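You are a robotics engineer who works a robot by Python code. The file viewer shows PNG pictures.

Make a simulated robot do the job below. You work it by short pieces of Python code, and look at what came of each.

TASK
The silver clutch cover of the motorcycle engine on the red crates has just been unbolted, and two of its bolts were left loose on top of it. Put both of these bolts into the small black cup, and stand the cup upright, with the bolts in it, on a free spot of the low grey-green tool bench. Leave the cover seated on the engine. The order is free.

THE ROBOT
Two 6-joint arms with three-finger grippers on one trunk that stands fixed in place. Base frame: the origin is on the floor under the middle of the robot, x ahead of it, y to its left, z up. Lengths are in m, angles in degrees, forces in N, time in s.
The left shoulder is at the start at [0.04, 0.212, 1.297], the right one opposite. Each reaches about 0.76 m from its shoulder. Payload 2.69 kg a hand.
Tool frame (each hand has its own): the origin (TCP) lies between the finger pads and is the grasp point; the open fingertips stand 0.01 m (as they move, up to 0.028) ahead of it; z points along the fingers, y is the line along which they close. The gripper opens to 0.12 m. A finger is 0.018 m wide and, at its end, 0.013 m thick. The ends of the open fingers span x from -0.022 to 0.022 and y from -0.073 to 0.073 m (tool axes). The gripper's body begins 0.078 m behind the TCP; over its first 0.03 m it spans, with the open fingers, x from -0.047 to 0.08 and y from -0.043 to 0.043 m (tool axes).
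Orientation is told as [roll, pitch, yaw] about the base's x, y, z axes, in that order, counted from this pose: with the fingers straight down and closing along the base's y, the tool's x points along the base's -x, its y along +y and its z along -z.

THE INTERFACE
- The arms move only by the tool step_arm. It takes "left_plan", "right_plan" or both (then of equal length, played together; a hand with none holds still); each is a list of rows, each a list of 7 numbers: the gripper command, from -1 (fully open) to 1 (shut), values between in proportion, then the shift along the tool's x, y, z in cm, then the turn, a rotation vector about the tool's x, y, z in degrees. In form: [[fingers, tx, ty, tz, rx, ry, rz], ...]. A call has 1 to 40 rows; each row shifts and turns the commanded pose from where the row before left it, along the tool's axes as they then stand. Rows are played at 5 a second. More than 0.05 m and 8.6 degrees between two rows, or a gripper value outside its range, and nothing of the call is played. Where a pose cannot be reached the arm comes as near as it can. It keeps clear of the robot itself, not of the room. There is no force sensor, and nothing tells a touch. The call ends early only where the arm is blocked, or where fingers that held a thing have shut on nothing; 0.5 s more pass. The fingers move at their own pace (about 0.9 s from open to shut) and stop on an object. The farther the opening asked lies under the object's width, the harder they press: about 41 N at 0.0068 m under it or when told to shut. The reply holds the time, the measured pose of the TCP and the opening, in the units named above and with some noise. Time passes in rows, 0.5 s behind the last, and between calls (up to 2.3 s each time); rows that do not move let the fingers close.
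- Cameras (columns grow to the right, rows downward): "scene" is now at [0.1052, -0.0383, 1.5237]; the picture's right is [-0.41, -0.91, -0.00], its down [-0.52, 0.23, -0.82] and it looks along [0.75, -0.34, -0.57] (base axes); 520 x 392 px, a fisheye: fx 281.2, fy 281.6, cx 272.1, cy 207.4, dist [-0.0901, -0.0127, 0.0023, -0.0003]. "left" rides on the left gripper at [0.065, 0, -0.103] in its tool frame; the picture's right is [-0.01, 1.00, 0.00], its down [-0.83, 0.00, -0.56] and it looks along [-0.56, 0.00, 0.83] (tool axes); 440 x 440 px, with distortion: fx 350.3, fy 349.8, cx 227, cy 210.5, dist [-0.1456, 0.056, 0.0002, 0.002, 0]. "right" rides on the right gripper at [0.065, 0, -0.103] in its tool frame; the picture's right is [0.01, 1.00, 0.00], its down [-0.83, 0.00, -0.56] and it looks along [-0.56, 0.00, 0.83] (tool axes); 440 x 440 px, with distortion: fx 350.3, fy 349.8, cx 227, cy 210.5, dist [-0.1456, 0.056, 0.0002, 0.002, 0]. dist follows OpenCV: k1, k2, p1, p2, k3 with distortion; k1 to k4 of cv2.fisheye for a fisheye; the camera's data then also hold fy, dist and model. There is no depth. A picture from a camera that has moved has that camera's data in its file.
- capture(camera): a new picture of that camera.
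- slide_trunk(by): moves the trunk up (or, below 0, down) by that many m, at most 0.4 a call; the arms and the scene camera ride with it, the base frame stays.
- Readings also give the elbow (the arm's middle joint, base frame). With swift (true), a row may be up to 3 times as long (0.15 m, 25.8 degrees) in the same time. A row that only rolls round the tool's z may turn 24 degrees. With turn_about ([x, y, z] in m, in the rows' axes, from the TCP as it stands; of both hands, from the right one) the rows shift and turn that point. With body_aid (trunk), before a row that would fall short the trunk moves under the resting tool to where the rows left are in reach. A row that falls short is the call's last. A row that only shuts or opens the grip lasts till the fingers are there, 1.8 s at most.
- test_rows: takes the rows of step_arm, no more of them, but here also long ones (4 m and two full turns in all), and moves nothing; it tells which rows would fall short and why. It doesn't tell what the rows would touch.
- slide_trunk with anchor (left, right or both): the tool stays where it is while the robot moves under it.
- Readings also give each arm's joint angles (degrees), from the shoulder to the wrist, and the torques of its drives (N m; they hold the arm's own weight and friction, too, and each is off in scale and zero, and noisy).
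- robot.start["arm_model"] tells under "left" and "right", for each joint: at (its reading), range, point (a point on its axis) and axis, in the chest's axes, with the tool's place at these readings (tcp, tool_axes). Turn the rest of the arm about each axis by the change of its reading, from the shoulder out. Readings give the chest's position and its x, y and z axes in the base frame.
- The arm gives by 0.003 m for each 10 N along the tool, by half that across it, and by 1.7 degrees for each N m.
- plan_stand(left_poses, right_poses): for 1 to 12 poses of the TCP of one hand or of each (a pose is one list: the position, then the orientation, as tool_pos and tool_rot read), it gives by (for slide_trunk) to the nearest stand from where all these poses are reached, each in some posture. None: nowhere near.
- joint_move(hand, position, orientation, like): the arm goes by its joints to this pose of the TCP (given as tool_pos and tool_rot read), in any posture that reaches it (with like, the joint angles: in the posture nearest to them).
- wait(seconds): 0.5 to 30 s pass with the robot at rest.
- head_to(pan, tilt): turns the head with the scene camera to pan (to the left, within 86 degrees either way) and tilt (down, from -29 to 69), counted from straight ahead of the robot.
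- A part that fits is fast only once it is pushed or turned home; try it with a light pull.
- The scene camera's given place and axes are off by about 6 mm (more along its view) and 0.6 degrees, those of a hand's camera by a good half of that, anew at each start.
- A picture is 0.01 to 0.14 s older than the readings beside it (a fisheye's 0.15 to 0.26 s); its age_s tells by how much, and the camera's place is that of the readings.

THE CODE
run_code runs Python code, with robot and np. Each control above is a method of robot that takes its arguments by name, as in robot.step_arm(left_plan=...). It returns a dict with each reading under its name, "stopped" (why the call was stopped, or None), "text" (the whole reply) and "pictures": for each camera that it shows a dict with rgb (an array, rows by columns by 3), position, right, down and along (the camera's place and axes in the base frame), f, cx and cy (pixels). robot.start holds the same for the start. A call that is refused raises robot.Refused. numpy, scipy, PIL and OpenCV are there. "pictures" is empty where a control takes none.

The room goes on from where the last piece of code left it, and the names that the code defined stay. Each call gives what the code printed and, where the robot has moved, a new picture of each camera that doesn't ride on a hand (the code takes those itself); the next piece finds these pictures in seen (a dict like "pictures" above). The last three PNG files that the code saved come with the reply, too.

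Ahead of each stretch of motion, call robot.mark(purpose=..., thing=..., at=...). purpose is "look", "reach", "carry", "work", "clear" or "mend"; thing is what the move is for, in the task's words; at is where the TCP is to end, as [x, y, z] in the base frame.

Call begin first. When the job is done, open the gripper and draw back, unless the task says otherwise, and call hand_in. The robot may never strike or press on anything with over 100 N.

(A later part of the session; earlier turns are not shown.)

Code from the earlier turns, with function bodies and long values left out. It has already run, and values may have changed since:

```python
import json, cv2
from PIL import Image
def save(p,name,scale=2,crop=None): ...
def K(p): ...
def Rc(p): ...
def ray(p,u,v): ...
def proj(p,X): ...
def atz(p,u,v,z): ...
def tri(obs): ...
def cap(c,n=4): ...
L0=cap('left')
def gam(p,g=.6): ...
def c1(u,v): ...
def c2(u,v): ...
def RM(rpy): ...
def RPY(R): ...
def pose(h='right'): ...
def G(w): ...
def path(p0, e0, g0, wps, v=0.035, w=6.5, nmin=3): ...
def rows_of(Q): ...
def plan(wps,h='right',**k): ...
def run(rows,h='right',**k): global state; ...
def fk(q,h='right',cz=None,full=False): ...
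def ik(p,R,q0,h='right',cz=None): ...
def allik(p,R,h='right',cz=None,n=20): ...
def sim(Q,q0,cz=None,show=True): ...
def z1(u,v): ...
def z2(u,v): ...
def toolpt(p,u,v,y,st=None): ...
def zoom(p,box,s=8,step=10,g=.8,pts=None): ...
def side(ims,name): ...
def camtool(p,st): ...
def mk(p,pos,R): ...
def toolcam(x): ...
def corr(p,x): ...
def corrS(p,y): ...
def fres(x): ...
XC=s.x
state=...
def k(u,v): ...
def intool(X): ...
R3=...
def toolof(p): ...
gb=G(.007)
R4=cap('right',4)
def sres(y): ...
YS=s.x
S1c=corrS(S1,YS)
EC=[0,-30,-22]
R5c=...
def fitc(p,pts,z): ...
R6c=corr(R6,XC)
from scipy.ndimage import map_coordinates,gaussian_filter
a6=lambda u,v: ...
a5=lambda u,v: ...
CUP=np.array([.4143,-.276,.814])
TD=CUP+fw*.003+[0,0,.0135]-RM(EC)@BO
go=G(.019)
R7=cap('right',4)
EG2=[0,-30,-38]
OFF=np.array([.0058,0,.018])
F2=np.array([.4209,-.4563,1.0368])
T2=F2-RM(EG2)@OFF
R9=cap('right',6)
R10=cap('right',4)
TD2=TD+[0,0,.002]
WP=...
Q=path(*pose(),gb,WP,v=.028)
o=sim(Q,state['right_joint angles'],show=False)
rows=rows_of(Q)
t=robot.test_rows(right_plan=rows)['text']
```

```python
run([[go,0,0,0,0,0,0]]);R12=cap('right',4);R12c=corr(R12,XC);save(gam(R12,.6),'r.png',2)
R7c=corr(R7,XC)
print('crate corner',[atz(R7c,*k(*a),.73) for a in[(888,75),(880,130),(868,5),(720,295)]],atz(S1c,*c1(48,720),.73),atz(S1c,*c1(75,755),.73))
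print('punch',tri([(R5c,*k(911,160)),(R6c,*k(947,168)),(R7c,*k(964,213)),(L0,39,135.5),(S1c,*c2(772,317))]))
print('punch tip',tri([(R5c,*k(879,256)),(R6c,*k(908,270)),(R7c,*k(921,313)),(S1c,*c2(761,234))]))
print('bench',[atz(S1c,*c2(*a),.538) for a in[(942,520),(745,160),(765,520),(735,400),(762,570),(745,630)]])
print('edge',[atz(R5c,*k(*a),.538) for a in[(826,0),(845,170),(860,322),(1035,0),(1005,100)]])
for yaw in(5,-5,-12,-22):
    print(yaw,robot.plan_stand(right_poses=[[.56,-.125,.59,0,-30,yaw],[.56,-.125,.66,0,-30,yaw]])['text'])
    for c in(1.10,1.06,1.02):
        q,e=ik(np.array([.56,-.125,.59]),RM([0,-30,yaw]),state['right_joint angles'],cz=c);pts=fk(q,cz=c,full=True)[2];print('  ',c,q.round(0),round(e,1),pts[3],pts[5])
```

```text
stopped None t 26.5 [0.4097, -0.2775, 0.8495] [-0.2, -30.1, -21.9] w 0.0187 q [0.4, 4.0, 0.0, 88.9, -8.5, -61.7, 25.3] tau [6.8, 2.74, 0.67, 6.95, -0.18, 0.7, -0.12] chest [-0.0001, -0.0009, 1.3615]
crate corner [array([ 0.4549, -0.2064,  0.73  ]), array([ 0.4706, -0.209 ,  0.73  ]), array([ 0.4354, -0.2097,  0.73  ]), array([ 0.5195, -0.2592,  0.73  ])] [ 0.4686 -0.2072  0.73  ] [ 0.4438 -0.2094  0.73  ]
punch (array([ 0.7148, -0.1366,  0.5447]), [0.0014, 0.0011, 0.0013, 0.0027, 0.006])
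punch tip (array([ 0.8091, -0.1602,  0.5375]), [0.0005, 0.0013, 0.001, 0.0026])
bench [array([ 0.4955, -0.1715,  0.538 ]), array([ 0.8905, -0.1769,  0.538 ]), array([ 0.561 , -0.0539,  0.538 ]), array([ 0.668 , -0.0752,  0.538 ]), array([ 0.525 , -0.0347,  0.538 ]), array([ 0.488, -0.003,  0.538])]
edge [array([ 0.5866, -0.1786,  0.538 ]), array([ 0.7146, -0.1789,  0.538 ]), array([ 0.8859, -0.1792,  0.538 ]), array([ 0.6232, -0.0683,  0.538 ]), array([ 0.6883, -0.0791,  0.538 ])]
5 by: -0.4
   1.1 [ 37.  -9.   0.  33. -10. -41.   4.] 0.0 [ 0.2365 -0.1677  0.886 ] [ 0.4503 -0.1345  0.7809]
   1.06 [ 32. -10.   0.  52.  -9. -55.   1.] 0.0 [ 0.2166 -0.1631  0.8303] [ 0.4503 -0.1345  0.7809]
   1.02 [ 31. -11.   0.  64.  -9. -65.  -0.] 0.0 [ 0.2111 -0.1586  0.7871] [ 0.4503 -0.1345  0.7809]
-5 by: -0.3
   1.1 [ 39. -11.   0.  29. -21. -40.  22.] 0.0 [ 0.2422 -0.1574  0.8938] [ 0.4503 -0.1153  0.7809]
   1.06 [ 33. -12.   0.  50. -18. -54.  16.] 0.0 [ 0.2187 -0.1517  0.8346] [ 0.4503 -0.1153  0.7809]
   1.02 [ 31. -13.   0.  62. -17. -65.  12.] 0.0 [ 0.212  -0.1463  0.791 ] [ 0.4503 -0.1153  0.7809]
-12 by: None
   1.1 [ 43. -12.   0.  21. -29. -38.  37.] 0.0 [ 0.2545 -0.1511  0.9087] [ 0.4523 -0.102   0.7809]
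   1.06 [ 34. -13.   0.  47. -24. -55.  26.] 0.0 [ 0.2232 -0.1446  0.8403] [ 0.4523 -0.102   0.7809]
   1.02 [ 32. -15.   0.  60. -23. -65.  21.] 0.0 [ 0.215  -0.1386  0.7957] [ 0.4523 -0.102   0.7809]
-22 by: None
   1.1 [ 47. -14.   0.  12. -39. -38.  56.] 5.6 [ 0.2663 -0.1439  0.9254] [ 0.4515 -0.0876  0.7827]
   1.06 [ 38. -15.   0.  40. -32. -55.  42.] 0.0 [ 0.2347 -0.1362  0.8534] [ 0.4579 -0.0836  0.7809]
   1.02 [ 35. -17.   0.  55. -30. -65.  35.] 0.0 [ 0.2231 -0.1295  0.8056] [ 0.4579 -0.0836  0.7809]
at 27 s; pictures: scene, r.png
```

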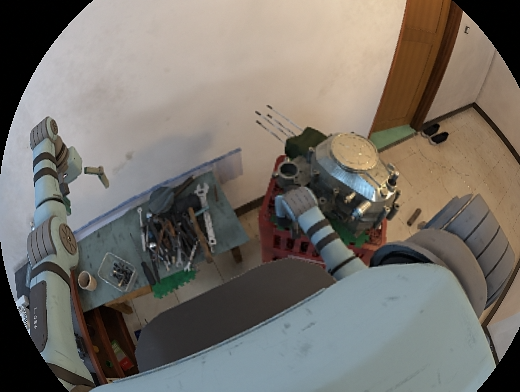

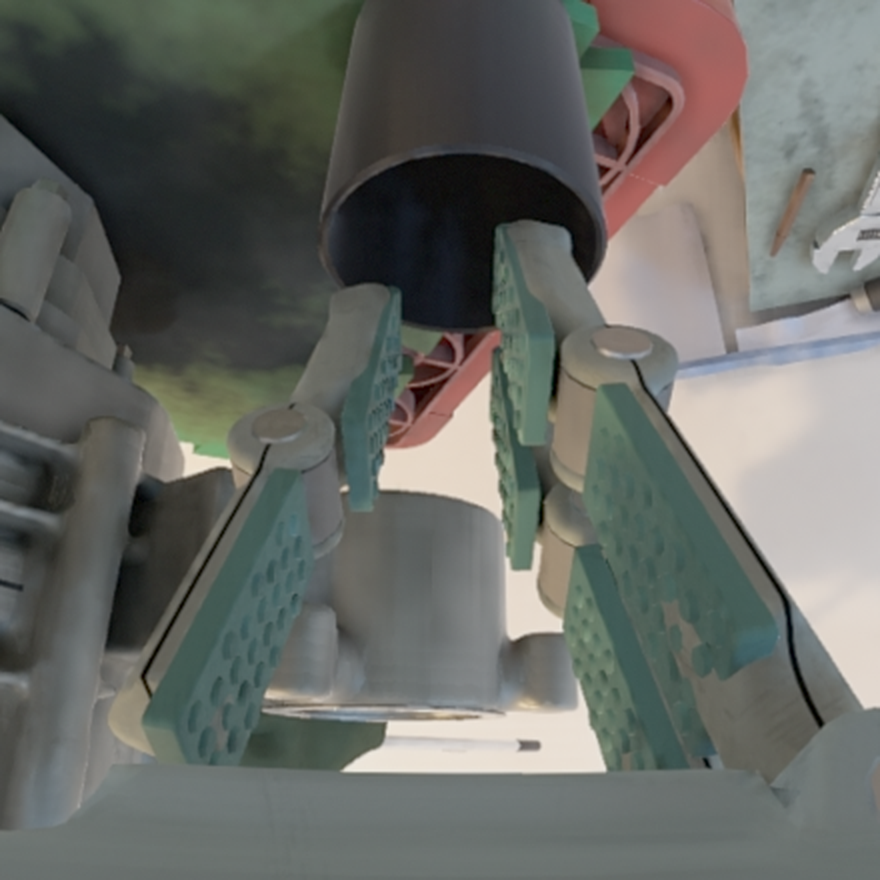

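```python
TG=np.array([.4143,-.276,.795]);gw=G(.078)
p,e=pose()
Q=np.array([np.r_[p,e,go],np.r_[p+[-.001,0,.007],EC,go],np.r_[.406,-.2735,.862,EC,go],np.r_[.405,-.2725,.863,EC,G(.045)],np.r_[.405,-.2722,.861,EC,gw],np.r_[.405,-.2722,.856,EC,gw]])
Q=np.r_[Q,path(Q[-1,:3],EC,gw,[(TG,EC,gw)],v=.018)[1:]]
rows=rows_of(Q);t=robot.test_rows(right_plan=rows)['text'];print(len(rows),t,Q[:,2])
if t.startswith('every'):
    robot.mark(purpose='reach',thing='small black cup',at=TG.tolist())
    run(rows);R13=cap('right',4);R13c=corr(R13,XC)
    an=np.linspace(0,2*np.pi,24);circ=lambda c,r=.028:np.c_[c[0]+r*np.cos(an),c[1]+r*np.sin(an),np.full(24,c[2])]
    zoom(R13,(0,0,440,440),2,step=40,g=.6,pts=np.r_[proj(R13c,circ(CUP)),proj(R13c,circ([CUP[0],CUP[1],.74]))]).save('r.png')
```

```text
11 every row is in reach [0.8495 0.8565 0.862  0.863  0.861  0.856  0.8509 0.8407 0.8255 0.8103
 0.8001 0.795 ]
stopped None t 29.3 [0.4164, -0.275, 0.7939] [-0.3, -30.1, -21.9] w 0.0779 q [4.4, 2.9, 0.0, 70.5, -11.4, -47.5, 28.2] tau [7.8, 2.78, 0.77, 6.68, -0.07, 0.69, -0.12] chest [-0.0001, -0.001, 1.3615]
at 29 s; pictures: scene, r.png
```

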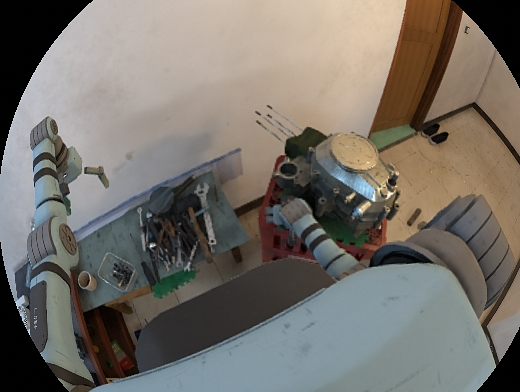

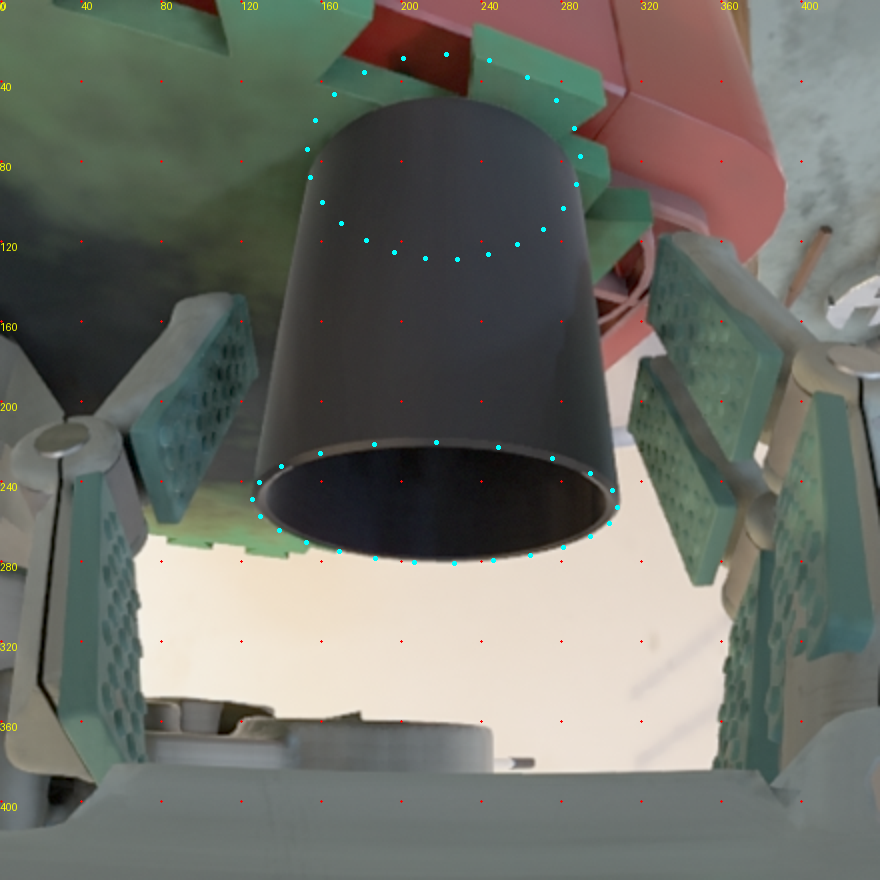

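```python
foot=[(222,48.5),(192,53.5),(250,54),(167,68),(275,70)]
for z in(.745,.75,.755):print(z,[round(np.linalg.norm(atz(R13c,*a,z)[:2]-CUP[:2]),4) for a in foot])
gc=G(.051)
run([[G(.064),.08,-.08,-.05,0,0,0],[gc,0,0,0,0,0,0],[gc,0,0,0,0,0,0]]);R14=cap('right',4);R14c=corr(R14,XC);print(toolof(R14)[0])
zoom(R14,(0,0,440,440),2,step=40,g=.6,pts=np.r_[proj(R14c,circ(CUP)),proj(R14c,circ([CUP[0],CUP[1],.75]))]).save('r.png')
```

```text
0.745 [np.float64(0.0226), np.float64(0.0229), np.float64(0.0229), np.float64(0.0245), np.float64(0.0242)]
0.75 [np.float64(0.0266), np.float64(0.0263), np.float64(0.0264), np.float64(0.0263), np.float64(0.0262)]
0.755 [np.float64(0.0305), np.float64(0.0299), np.float64(0.0301), np.float64(0.0288), np.float64(0.0288)]
stopped None t 30.5 [0.4163, -0.2753, 0.7941] [-0.2, -30.0, -22.0] w 0.0555 q [4.4, 3.0, 0.0, 70.6, -11.2, -47.6, 28.1] tau [6.98, 2.87, 0.62, 7.21, -0.13, 0.65, -0.15] chest [-0.0001, -0.0009, 1.3615]
[ 0.4153 -0.2755  0.7933]
at 31 s; pictures: scene, r.png
```

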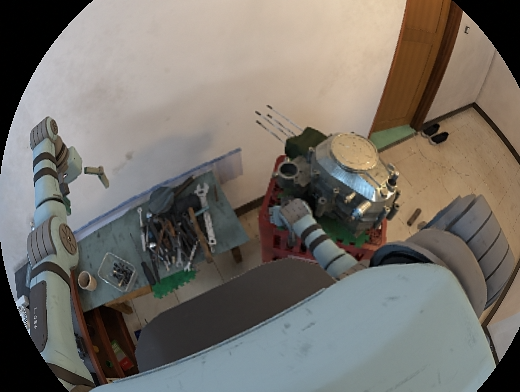

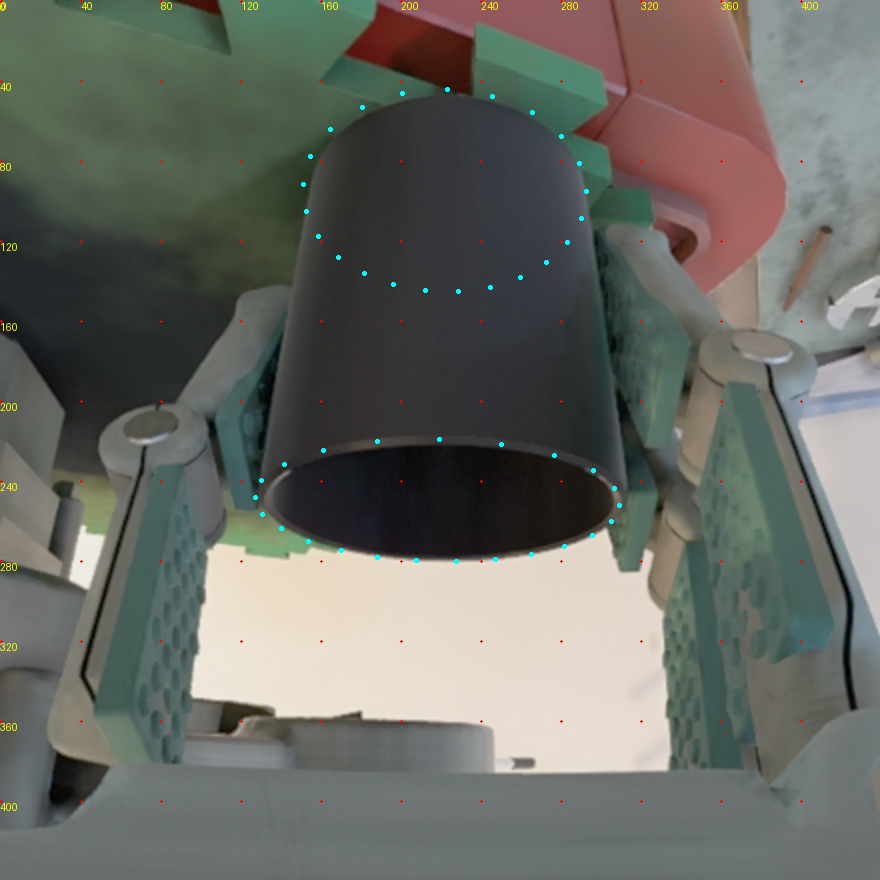

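```python
EP=[0,-30,0]
WP=[([.417,-.272,.825],EC,gc),([.445,-.20,.865],[0,-30,-12],gc),([.55,-.123,.915],EP,gc)]
Q=path(*pose(),gc,WP,v=.026);o=sim(Q,state['right_joint angles'])
rows=rows_of(Q)
ext=rows_of(path(Q[-1,:3],EP,gc,[([.562,-.123,.855],EP,gc)],v=.02))
t=robot.test_rows(right_plan=rows+ext)['text'];print(len(rows),t)
if t.startswith('every'):
    robot.mark(purpose='carry',thing='small black cup with both bolts, to a free spot of the tool bench',at=[.56,-.123,.582])
    run(rows);R15=cap('right',6);R15c=corr(R15,XC);save(gam(R15,.7),'r.png',2)
    S5=cap('scene',6);zoom(S5,(150,130,350,280),5,g=.6).save('s.png')
```

```text
[ 0.416 -0.275  0.794] [ -0. -30. -22.] [  5.   3.  71. -11. -48.  28.] 0.0
[ 0.416 -0.275  0.804] [ -0. -30. -22.] [  4.   3.  74. -11. -51.  27.] 0.0
[ 0.417 -0.273  0.821] [ -0. -30. -22.] [  3.   3.  80. -10. -55.  26.] 0.0
[ 0.42  -0.262  0.837] [  0. -30. -21.] [  3.   2.  84. -10. -59.  24.] 0.0
[ 0.428 -0.239  0.849] [  0. -30. -18.] [  3.  -1.  86. -11. -61.  20.] 0.0
[ 0.438 -0.212  0.859] [  0. -30. -14.] [  5.  -5.  86. -12. -62.  16.] 0.0
[ 0.45  -0.193  0.869] [  0. -30. -11.] [  7.  -7.  86. -13. -63.  13.] 0.0
[ 0.464 -0.176  0.879] [  0. -30.  -8.] [ 10.  -9.  84. -14. -64.  10.] 0.0
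[ 0.482 -0.161  0.889] [  0. -30.  -6.] [ 13. -10.  82. -14. -65.   8.] 0.0
[ 0.502 -0.147  0.898] [  0. -30.  -4.] [ 17. -11.  77. -14. -65.   7.] 0.0
[ 0.525 -0.134  0.907] [  0. -30.  -2.] [ 23. -12.  71. -14. -64.   6.] 0.0
[ 0.541 -0.126  0.912] [  0. -30.  -1.] [ 27. -12.  66. -14. -63.   6.] 0.0
[ 0.55  -0.123  0.915] [  0. -30.  -0.] [ 29. -12.  63. -14. -62.   6.] 0.0
12 right hand would fall short: row 9, 10, 11, 12 (row 9: the arm would meet the robot's body; short by 0.02 m and 2.0 degrees; another posture of the arm reaches the last pose; with body_aid the robot looks for a place from which the rows are in reach)
at 31 s; pictures: scene
```

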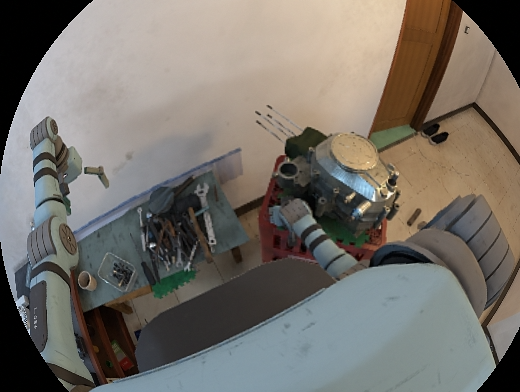

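```python
for yaw in(2,5,8):
    EP=[0,-30,yaw]
    WP=[([.417,-.272,.825],EC,gc),([.46,-.205,.865],[0,-30,-6],gc),([.555,-.123,.915],EP,gc)]
    Q=path(*pose(),gc,WP,v=.026);rows=rows_of(Q)
    ext=rows_of(path(Q[-1,:3],EP,gc,[([.562,-.123,.855],EP,gc)],v=.02))
    print(yaw,len(rows),robot.test_rows(right_plan=rows+ext)['text'])
```

```text
2 12 every row is in reach
5 12 every row is in reach
8 12 every row is in reach
at 31 s; pictures: scene
```

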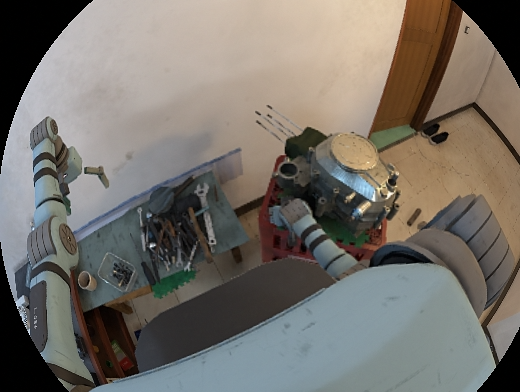

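```python
EP=[0,-30,3]
WP=[([.417,-.272,.825],EC,gc),([.46,-.205,.865],[0,-30,-6],gc),([.555,-.123,.915],EP,gc)]
rows=plan(WP,v=.026)
robot.mark(purpose='carry',thing='small black cup with both bolts, to a free spot of the tool bench',at=[.56,-.123,.582])
run(rows);R15=cap('right',6);R15c=corr(R15,XC);save(gam(R15,.7),'r.png',2)
S5=cap('scene',6);zoom(S5,(150,130,350,280),5,g=.6).save('s.png')
L1=cap('left',4);save(L1,'l.png',2)
```

```text
stopped None t 33.4 [0.5537, -0.1234, 0.9128] [0.1, -30.0, 3.0] w 0.0555 q [29.5, -11.1, 0.0, 61.6, -10.8, -61.5, 2.4] tau [13.81, -1.02, 0.62, 7.22, 0.08, 0.8, -0.1] chest [-0.0001, -0.001, 1.3615]
at 33 s; pictures: scene, r.png, s.png, l.png
```

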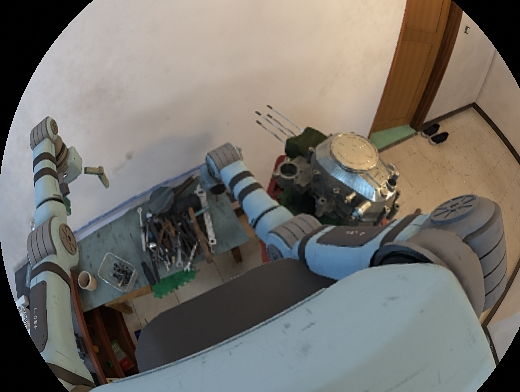

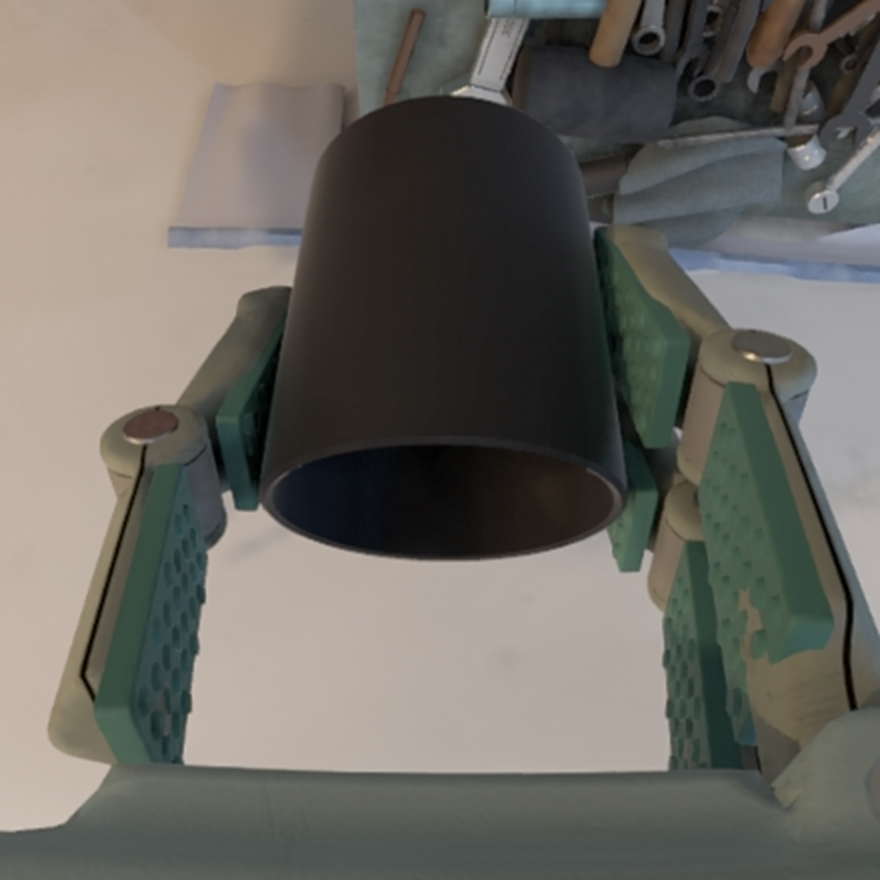

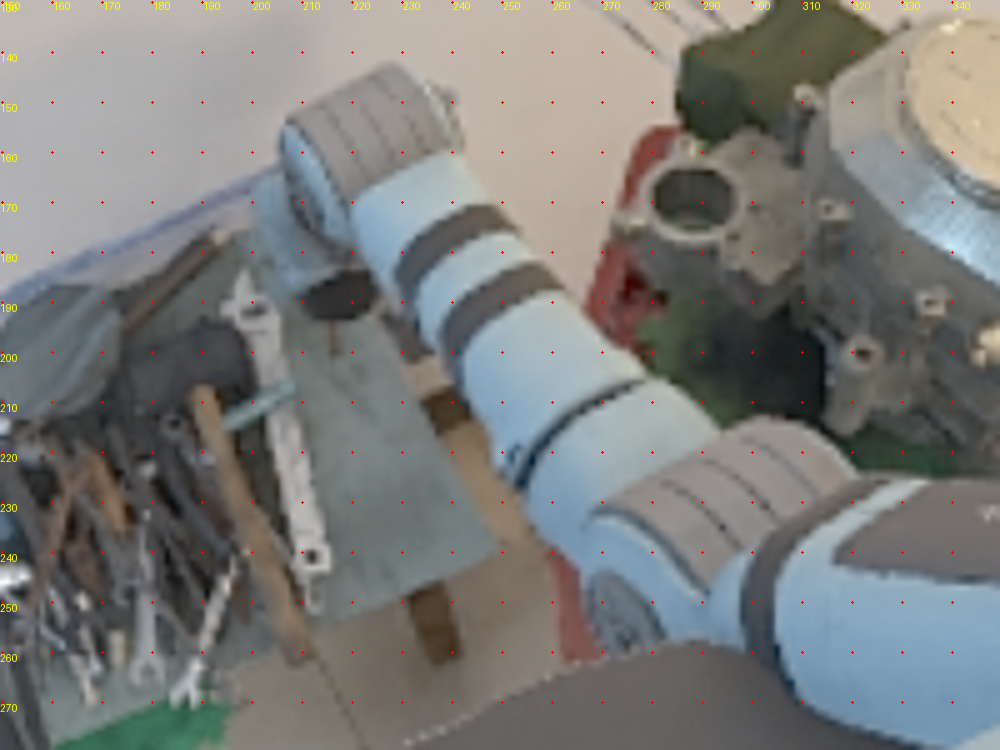

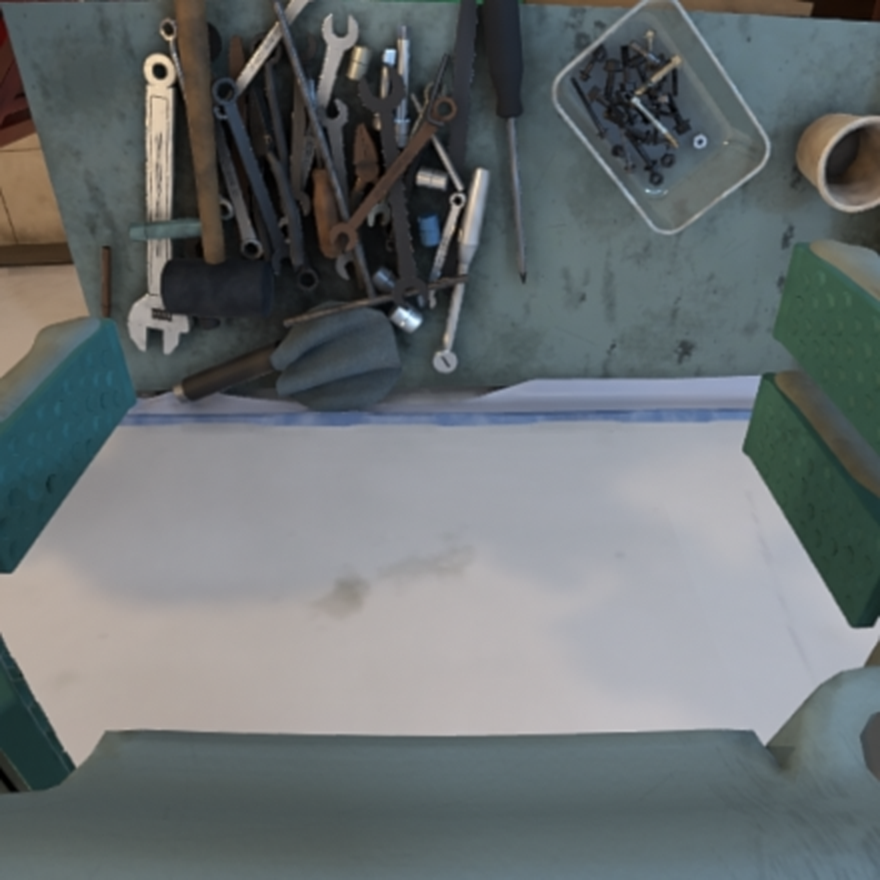

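```python
r=robot.slide_trunk(by=-.275);state=dict(r);print(r['stopped'],r['text'])
R16=cap('right',6);R16c=corr(R16,XC);save(gam(R16,.7),'r.png',2.4)
S6=cap('scene',6);zoom(S6,(130,100,350,280),4,g=.6).save('s.png')
L2=cap('left',4)
```

```text
None t: 37.3
left_tool_pos: [0.5504, 0.2116, 0.8225]
left_tool_rot: [0.0, 0.0, 0.0]
left_grip_width: 0.1197
left_joint angles: [65.0, 0.0, 0.0, 44.7, 0.0, -109.7, 0.0]
left_joint torques: [10.61, 0.94, 0.71, 4.61, -0.07, -0.03, -0.04]
left_elbow: [0.3142, 0.2106, 0.9888]
right_tool_pos: [0.5534, -0.1221, 0.6409]
right_tool_rot: [0.1, -30.2, 2.9]
right_grip_width: 0.0555
right_joint angles: [29.4, -11.1, 0.0, 62.2, -10.8, -61.9, 2.4]
right_joint torques: [13.19, -1.12, 0.72, 7.03, 0.07, 0.85, -0.13]
right_elbow: [0.2056, -0.1545, 0.8491]
trunk travel left (down, up): [-0.214, 0.284]
chest position: [-0.0001, 0.0002, 1.0871]
chest axes: [[1.0, 0.0, -0.0001], [0.0, 1.0, 0.0], [0.0001, 0.0, 1.0]]
head pan, tilt: [-29.9, 60.0]
at 37 s; pictures: scene, r.png, s.png
```

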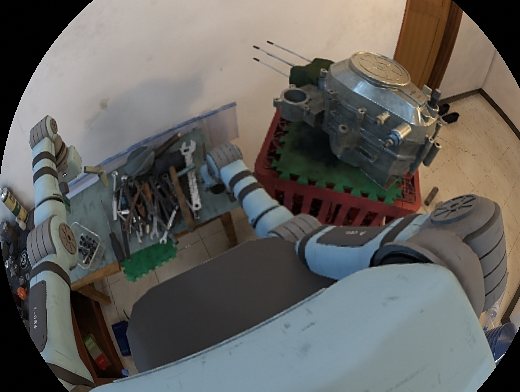

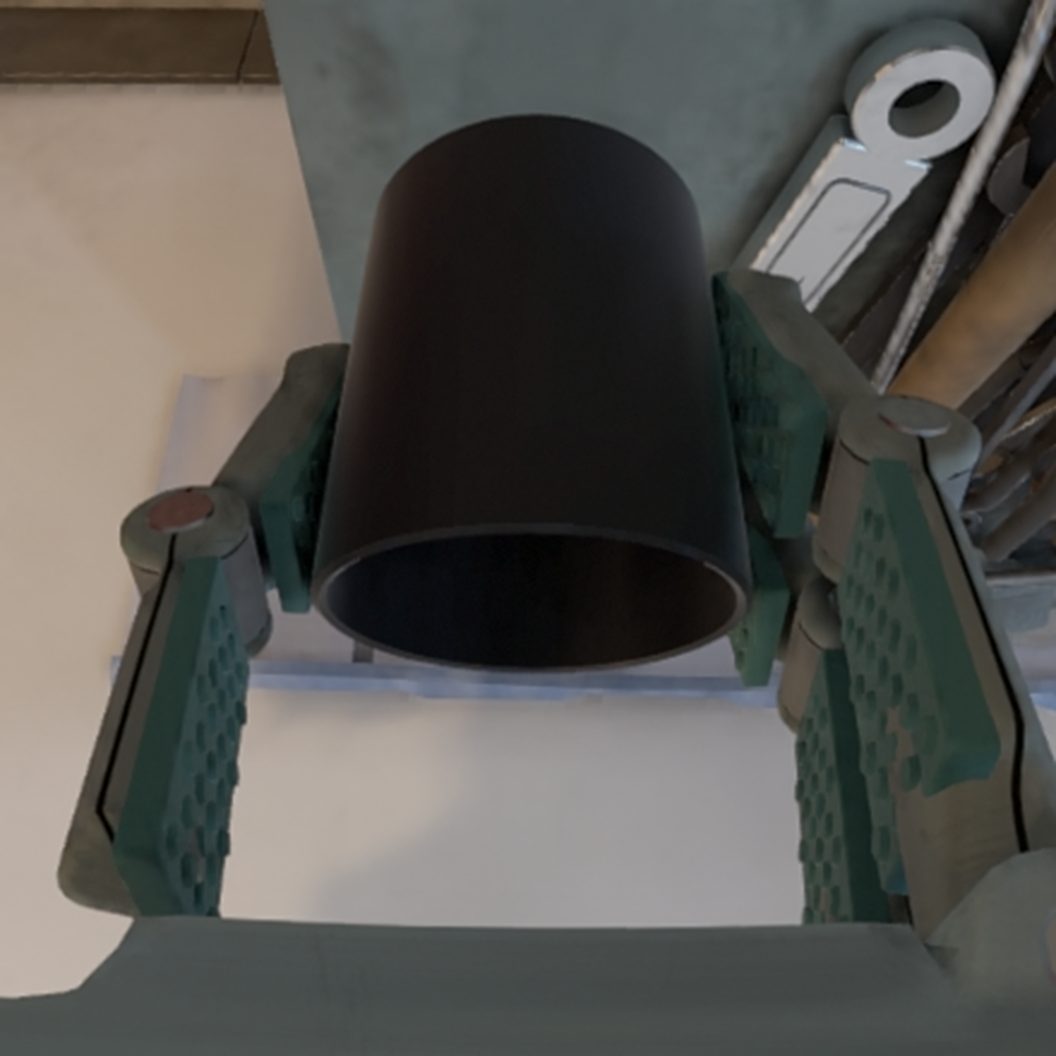

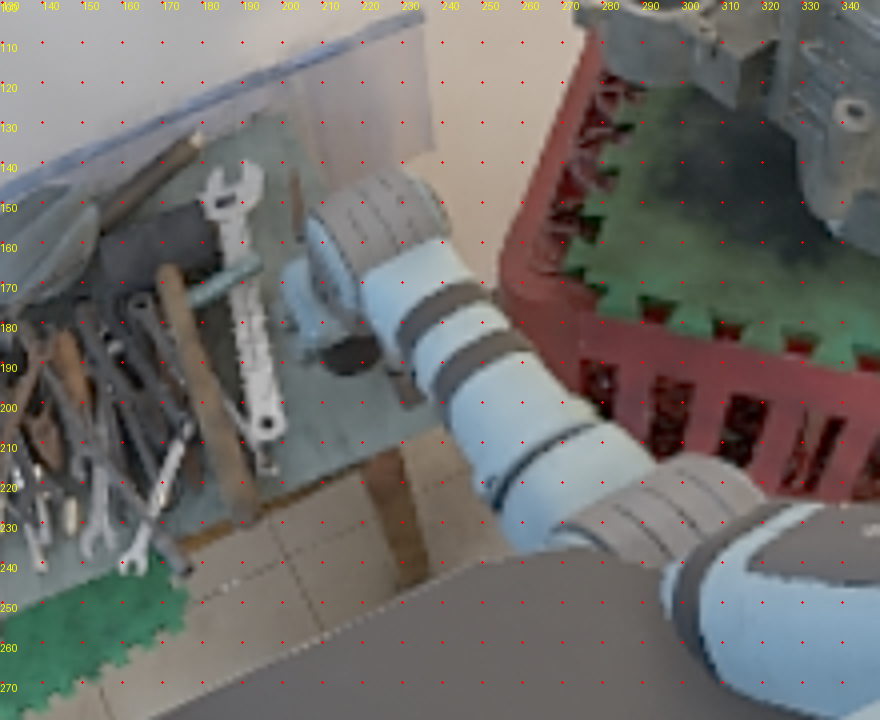

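```python
print('ring',tri([(R16c,*k(924,108)),(L1,79.2,35),(L0,65.3,39.3)]),tri([(R16c,*k(924,108)),(corrS(S6,YS),196.2,204),(S1c,*c2(748,523))]))
for z in(.53,.535,.54,.545,.55):
    print(z,[atz(R16c,*k(*a),z)[:2] for a in[(262,0),(342,340)]],[atz(R7c,*k(*a),z)[:2] for a in[(887,200),(894,360)]],[atz(L1,a[0]/2,a[1]/2,z)[:2] for a in[(7,5),(77,275)]])
def ortho(p,z,x0=.5,x1=.76,y0=-.2,y1=-.03,res=.0006):
    X,Y=np.meshgrid(np.arange(x0,x1,res),np.arange(y0,y1,res),indexing='ij');uv=proj(p,np.c_[X.ravel(),Y.ravel(),np.full(X.size,z)]).astype(np.float32)
    return cv2.remap(np.asarray(p['rgb'],np.float32),uv[:,0].reshape(X.shape),uv[:,1].reshape(X.shape),cv2.INTER_CUBIC)
def enh(a):
    m=np.median(a[150:200,50:90]);return Image.fromarray(np.clip((a/m-1)*330+128,0,255).astype(np.uint8))
side([enh(ortho(p,.54)) for p in(R16c,R14c,R7c,L1)],'a.png');save(L2,'l.png',2)
```

```text
ring (array([ 0.55  , -0.0457,  0.553 ]), [0.0013, 0.0008, 0.0005]) (array([ 0.5602, -0.0424,  0.5488]), [0.0047, 0.0054, 0.0013])
0.53 [array([ 0.5512, -0.181 ]), array([ 0.6671, -0.1807])] [array([ 0.705 , -0.1781]), array([ 0.8722, -0.1784])] [array([ 0.4916, -0.1807]), array([ 0.7461, -0.1856])]
0.535 [array([ 0.548 , -0.1794]), array([ 0.6605, -0.1791])] [array([ 0.6998, -0.1789]), array([ 0.8648, -0.1791])] [array([ 0.4916, -0.1778]), array([ 0.7441, -0.1827])]
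0.54 [array([ 0.5449, -0.1777]), array([ 0.6539, -0.1775])] [array([ 0.6945, -0.1796]), array([ 0.8573, -0.1799])] [array([ 0.4915, -0.1748]), array([ 0.7422, -0.1797])]
0.545 [array([ 0.5418, -0.1761]), array([ 0.6473, -0.1759])] [array([ 0.6893, -0.1804]), array([ 0.8498, -0.1806])] [array([ 0.4915, -0.1719]), array([ 0.7402, -0.1767])]
0.55 [array([ 0.5387, -0.1745]), array([ 0.6407, -0.1743])] [array([ 0.6841, -0.1811]), array([ 0.8423, -0.1814])] [array([ 0.4915, -0.169 ]), array([ 0.7383, -0.1737])]
at 37 s; pictures: a.png, l.png
```

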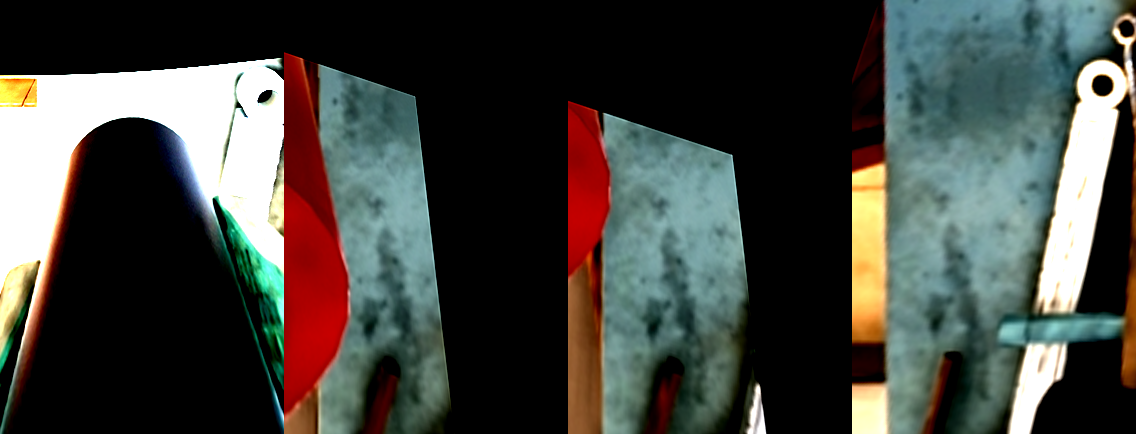

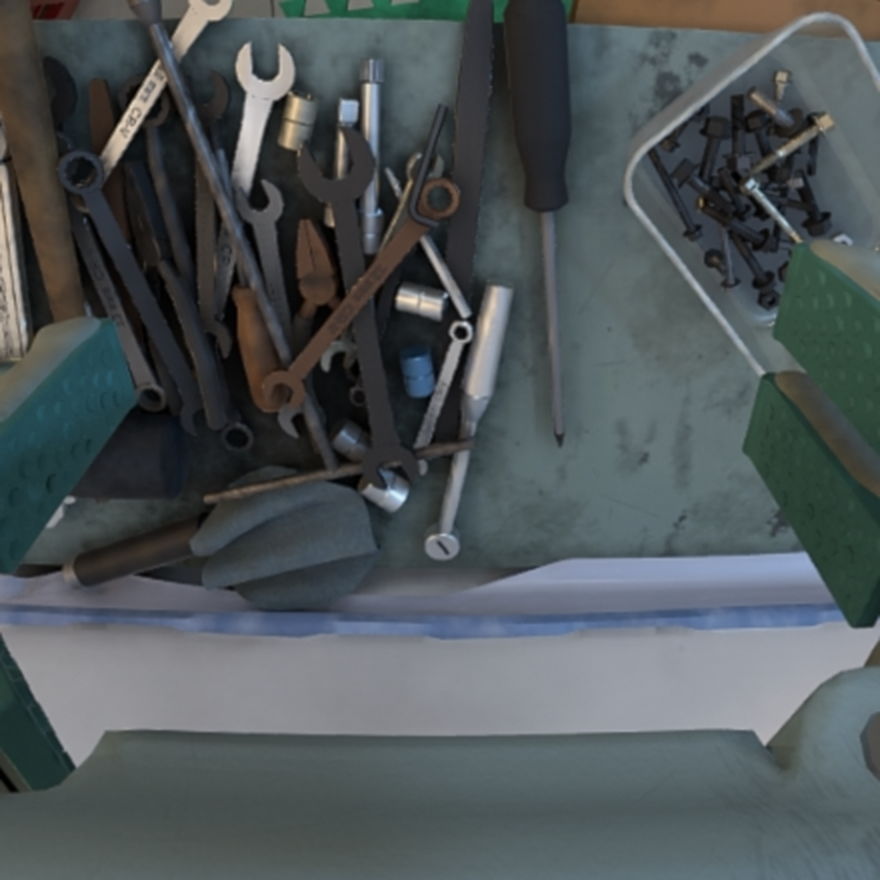

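```python
def sweep(a,b,box,zs):
    out=[]
    for z in zs:
        A,B=[ortho(p,z,*box,res=.0004).mean(2) for p in(a,b)]
        A,B=[gaussian_filter(x,2)-gaussian_filter(x,12) for x in(A,B)]
        m=cv2.matchTemplate(A,B[4:-4,4:-4],cv2.TM_CCOEFF_NORMED);out.append((round(float(z),4),round(float(m[4,4]),2),round(float(m.max()),2)))
    return out
print(sweep(R16c,R14c,(.556,.595,-.174,-.156),np.arange(.526,.55,.002)))
rows=plan([([.556,-.121,.595],EP,gc)],v=.016);t=robot.test_rows(right_plan=rows)['text'];print(t)
if t.startswith('every'):
    run(rows);R17=cap('right',8);R17c=corr(R17,XC);save(gam(R17,.7),'r.png',2.4);print(toolof(R17)[0],toolof(R16)[0])
    print(sweep(R16c,R17c,(.548,.575,-.176,-.158),np.arange(.526,.55,.002)))
    print(sweep(R16c,R17c,(.546,.575,-.085,-.068),np.arange(.526,.55,.002)))
```

```text
[(0.526, -0.0, 0.3), (0.528, 0.18, 0.52), (0.53, 0.37, 0.74), (0.532, 0.57, 0.91), (0.534, 0.78, 0.98), (0.536, 0.93, 0.98), (0.538, 0.93, 0.95), (0.54, 0.78, 0.83), (0.542, 0.57, 0.66), (0.544, 0.37, 0.49), (0.546, 0.21, 0.33), (0.548, 0.13, 0.21), (0.55, 0.12, 0.14)]
every row is in reach
stopped None t 38.7 [0.557, -0.1207, 0.593] [0.1, -30.2, 2.9] w 0.0555 q [32.8, -9.9, 0.0, 44.9, -11.1, -48.2, 5.4] tau [14.42, -0.85, 0.73, 6.95, 0.02, 0.83, -0.1] chest [0.0001, 0.0002, 1.0871]
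[ 0.5561 -0.1231  0.5931] [ 0.5535 -0.1234  0.6396]
[(0.526, -0.28, -0.13), (0.528, -0.21, -0.08), (0.53, -0.04, 0.06), (0.532, 0.2, 0.21), (0.534, 0.63, 0.66), (0.536, 0.84, 0.9), (0.538, 0.92, 0.94), (0.54, 0.94, 0.95), (0.542, 0.92, 0.93), (0.544, 0.8, 0.86), (0.546, 0.21, 0.39), (0.548, 0.01, 0.32), (0.55, 0.07, 0.43)]
[(0.526, 0.01, 0.15), (0.528, 0.07, 0.09), (0.53, 0.14, 0.52), (0.532, 0.24, 0.7), (0.534, 0.39, 0.75), (0.536, 0.37, 0.52), (0.538, 0.25, 0.31), (0.54, 0.18, 0.24), (0.542, 0.08, 0.1), (0.544, -0.0, 0.0), (0.546, 0.0, 0.07), (0.548, 0.06, 0.16), (0.55, 0.14, 0.26)]
at 39 s; pictures: scene, r.png
```

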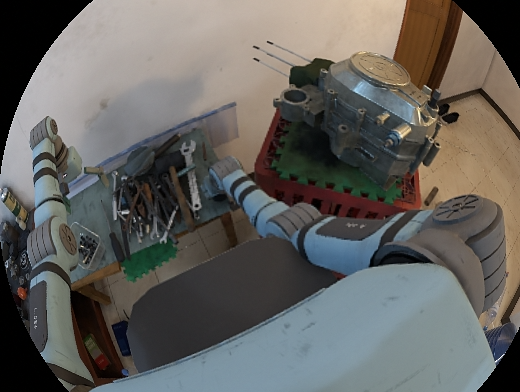

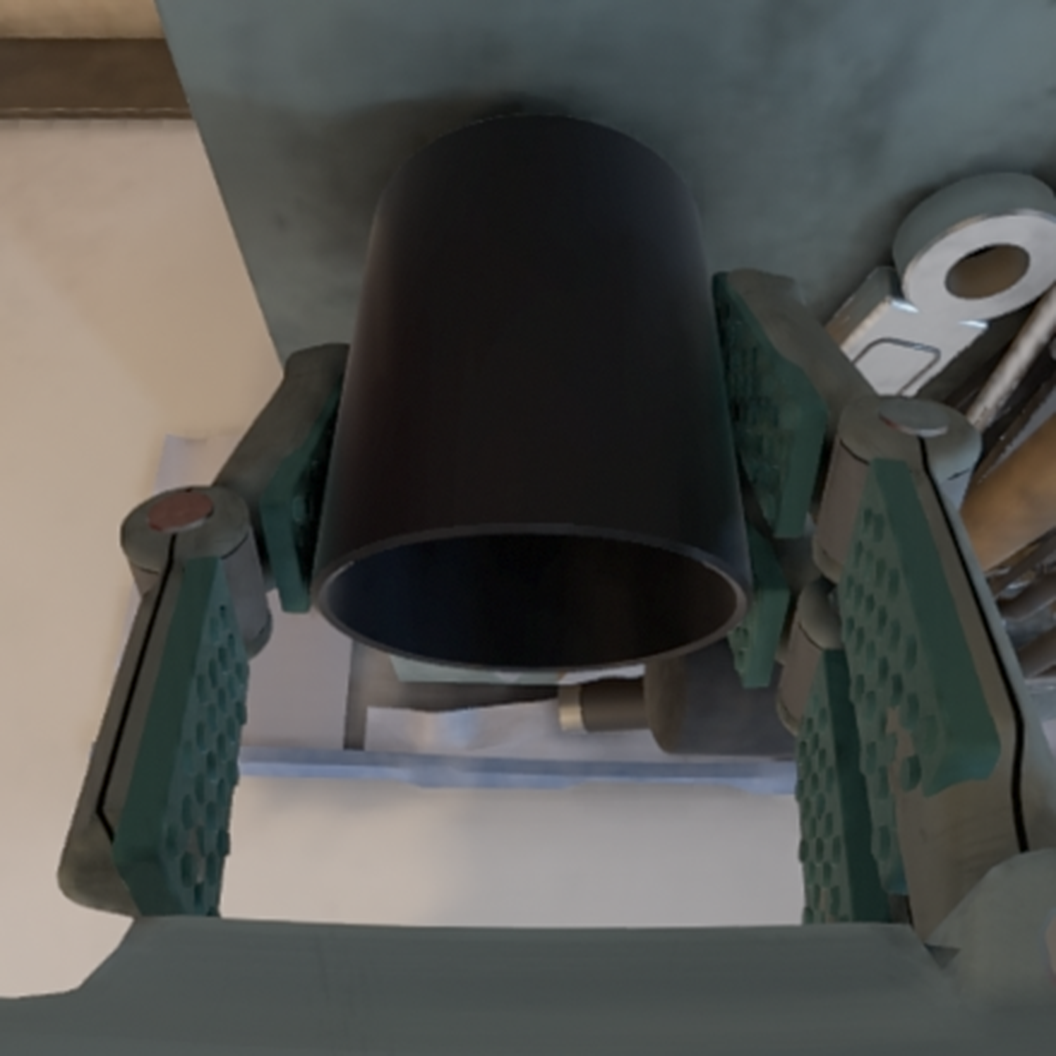

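```python
p,e=pose()
Q=np.array([np.r_[p+[0,0,-d],e,gc] for d in(0,.005,.0095,.0125,.014)])
run(rows_of(Q));R18=cap('right',6);R18c=corr(R18,XC);save(gam(R18,.7),'r.png',2.4);print(toolof(R18)[0])
```

```text
stopped None t 39.7 [0.5567, -0.1234, 0.5859] [0.0, -30.4, 3.1] w 0.0555 q [34.6, -9.7, 0.0, 39.2, -11.6, -44.4, 6.4] tau [8.06, -0.22, 0.73, 2.14, 0.1, -0.03, -0.05] chest [-0.0021, 0.001, 1.0872]
[ 0.5568 -0.1222  0.5854]
at 40 s; pictures: scene, r.png
```

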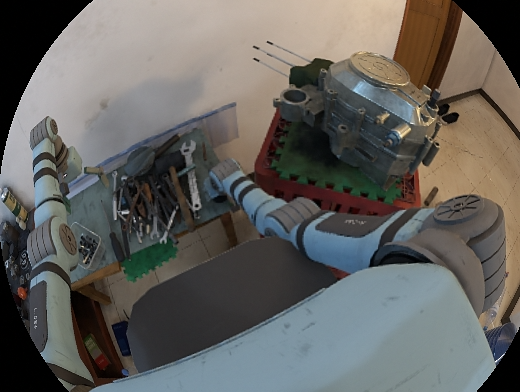

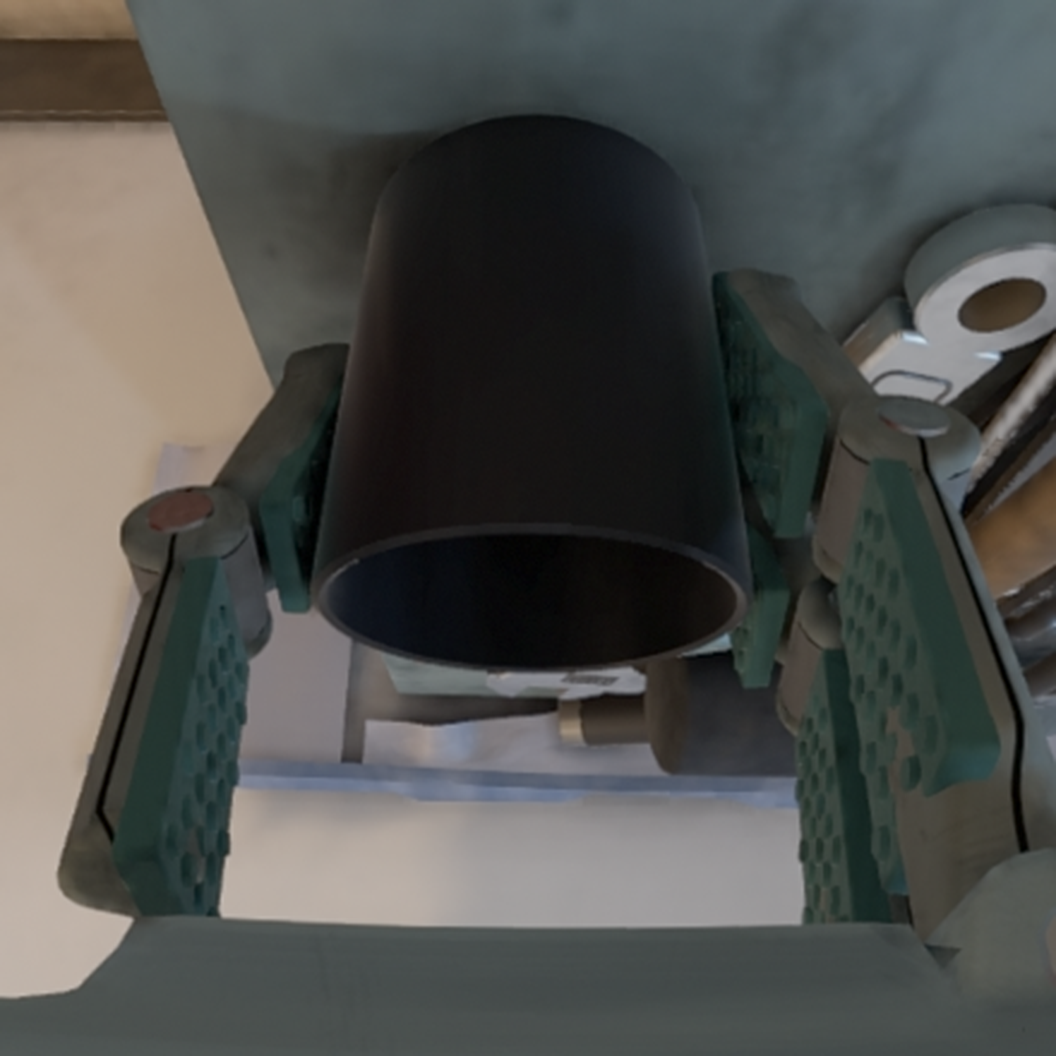

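```python
p,e=pose();g7=G(.073)
Q=np.array([np.r_[p,e,gc],np.r_[p+[0,0,.003],e,g7],np.r_[p+[0,0,.003],e,g7],np.r_[p+[0,0,.003],e,g7]])
Q=np.r_[Q,path(Q[-1,:3],e,g7,[([.552,-.1235,.665],[0,-27,3],g7),([.548,-.125,.765],[0,-5,3],G(.1))],v=.028)[1:]]
rows=rows_of(Q);t=robot.test_rows(right_plan=rows)['text'];print(len(rows),t)
if t.startswith('every'):
    robot.mark(purpose='clear',thing='small black cup on the tool bench',at=[.548,-.125,.76])
    run(rows);R19=cap('right',10);R19c=corr(R19,XC);save(gam(R19,.7),'r.png',2)
    zoom(R19,(160,0,290,130),7,g=.4).save('a.png')
    S7=cap('scene',6);save(gam(S7,.75),'s.png',2.5)
```

```text
12 every row is in reach
stopped None t 42.5 [0.5497, -0.1224, 0.7586] [-0.3, -4.5, 3.1] w 0.0997 q [56.7, -10.8, 0.0, 45.6, -6.6, -98.3, 4.5] tau [16.65, 0.2, 0.6, 6.97, 0.1, 0.26, -0.11] chest [0.0006, 0.0009, 1.0875]
at 42 s; pictures: scene, r.png, a.png, s.png
```

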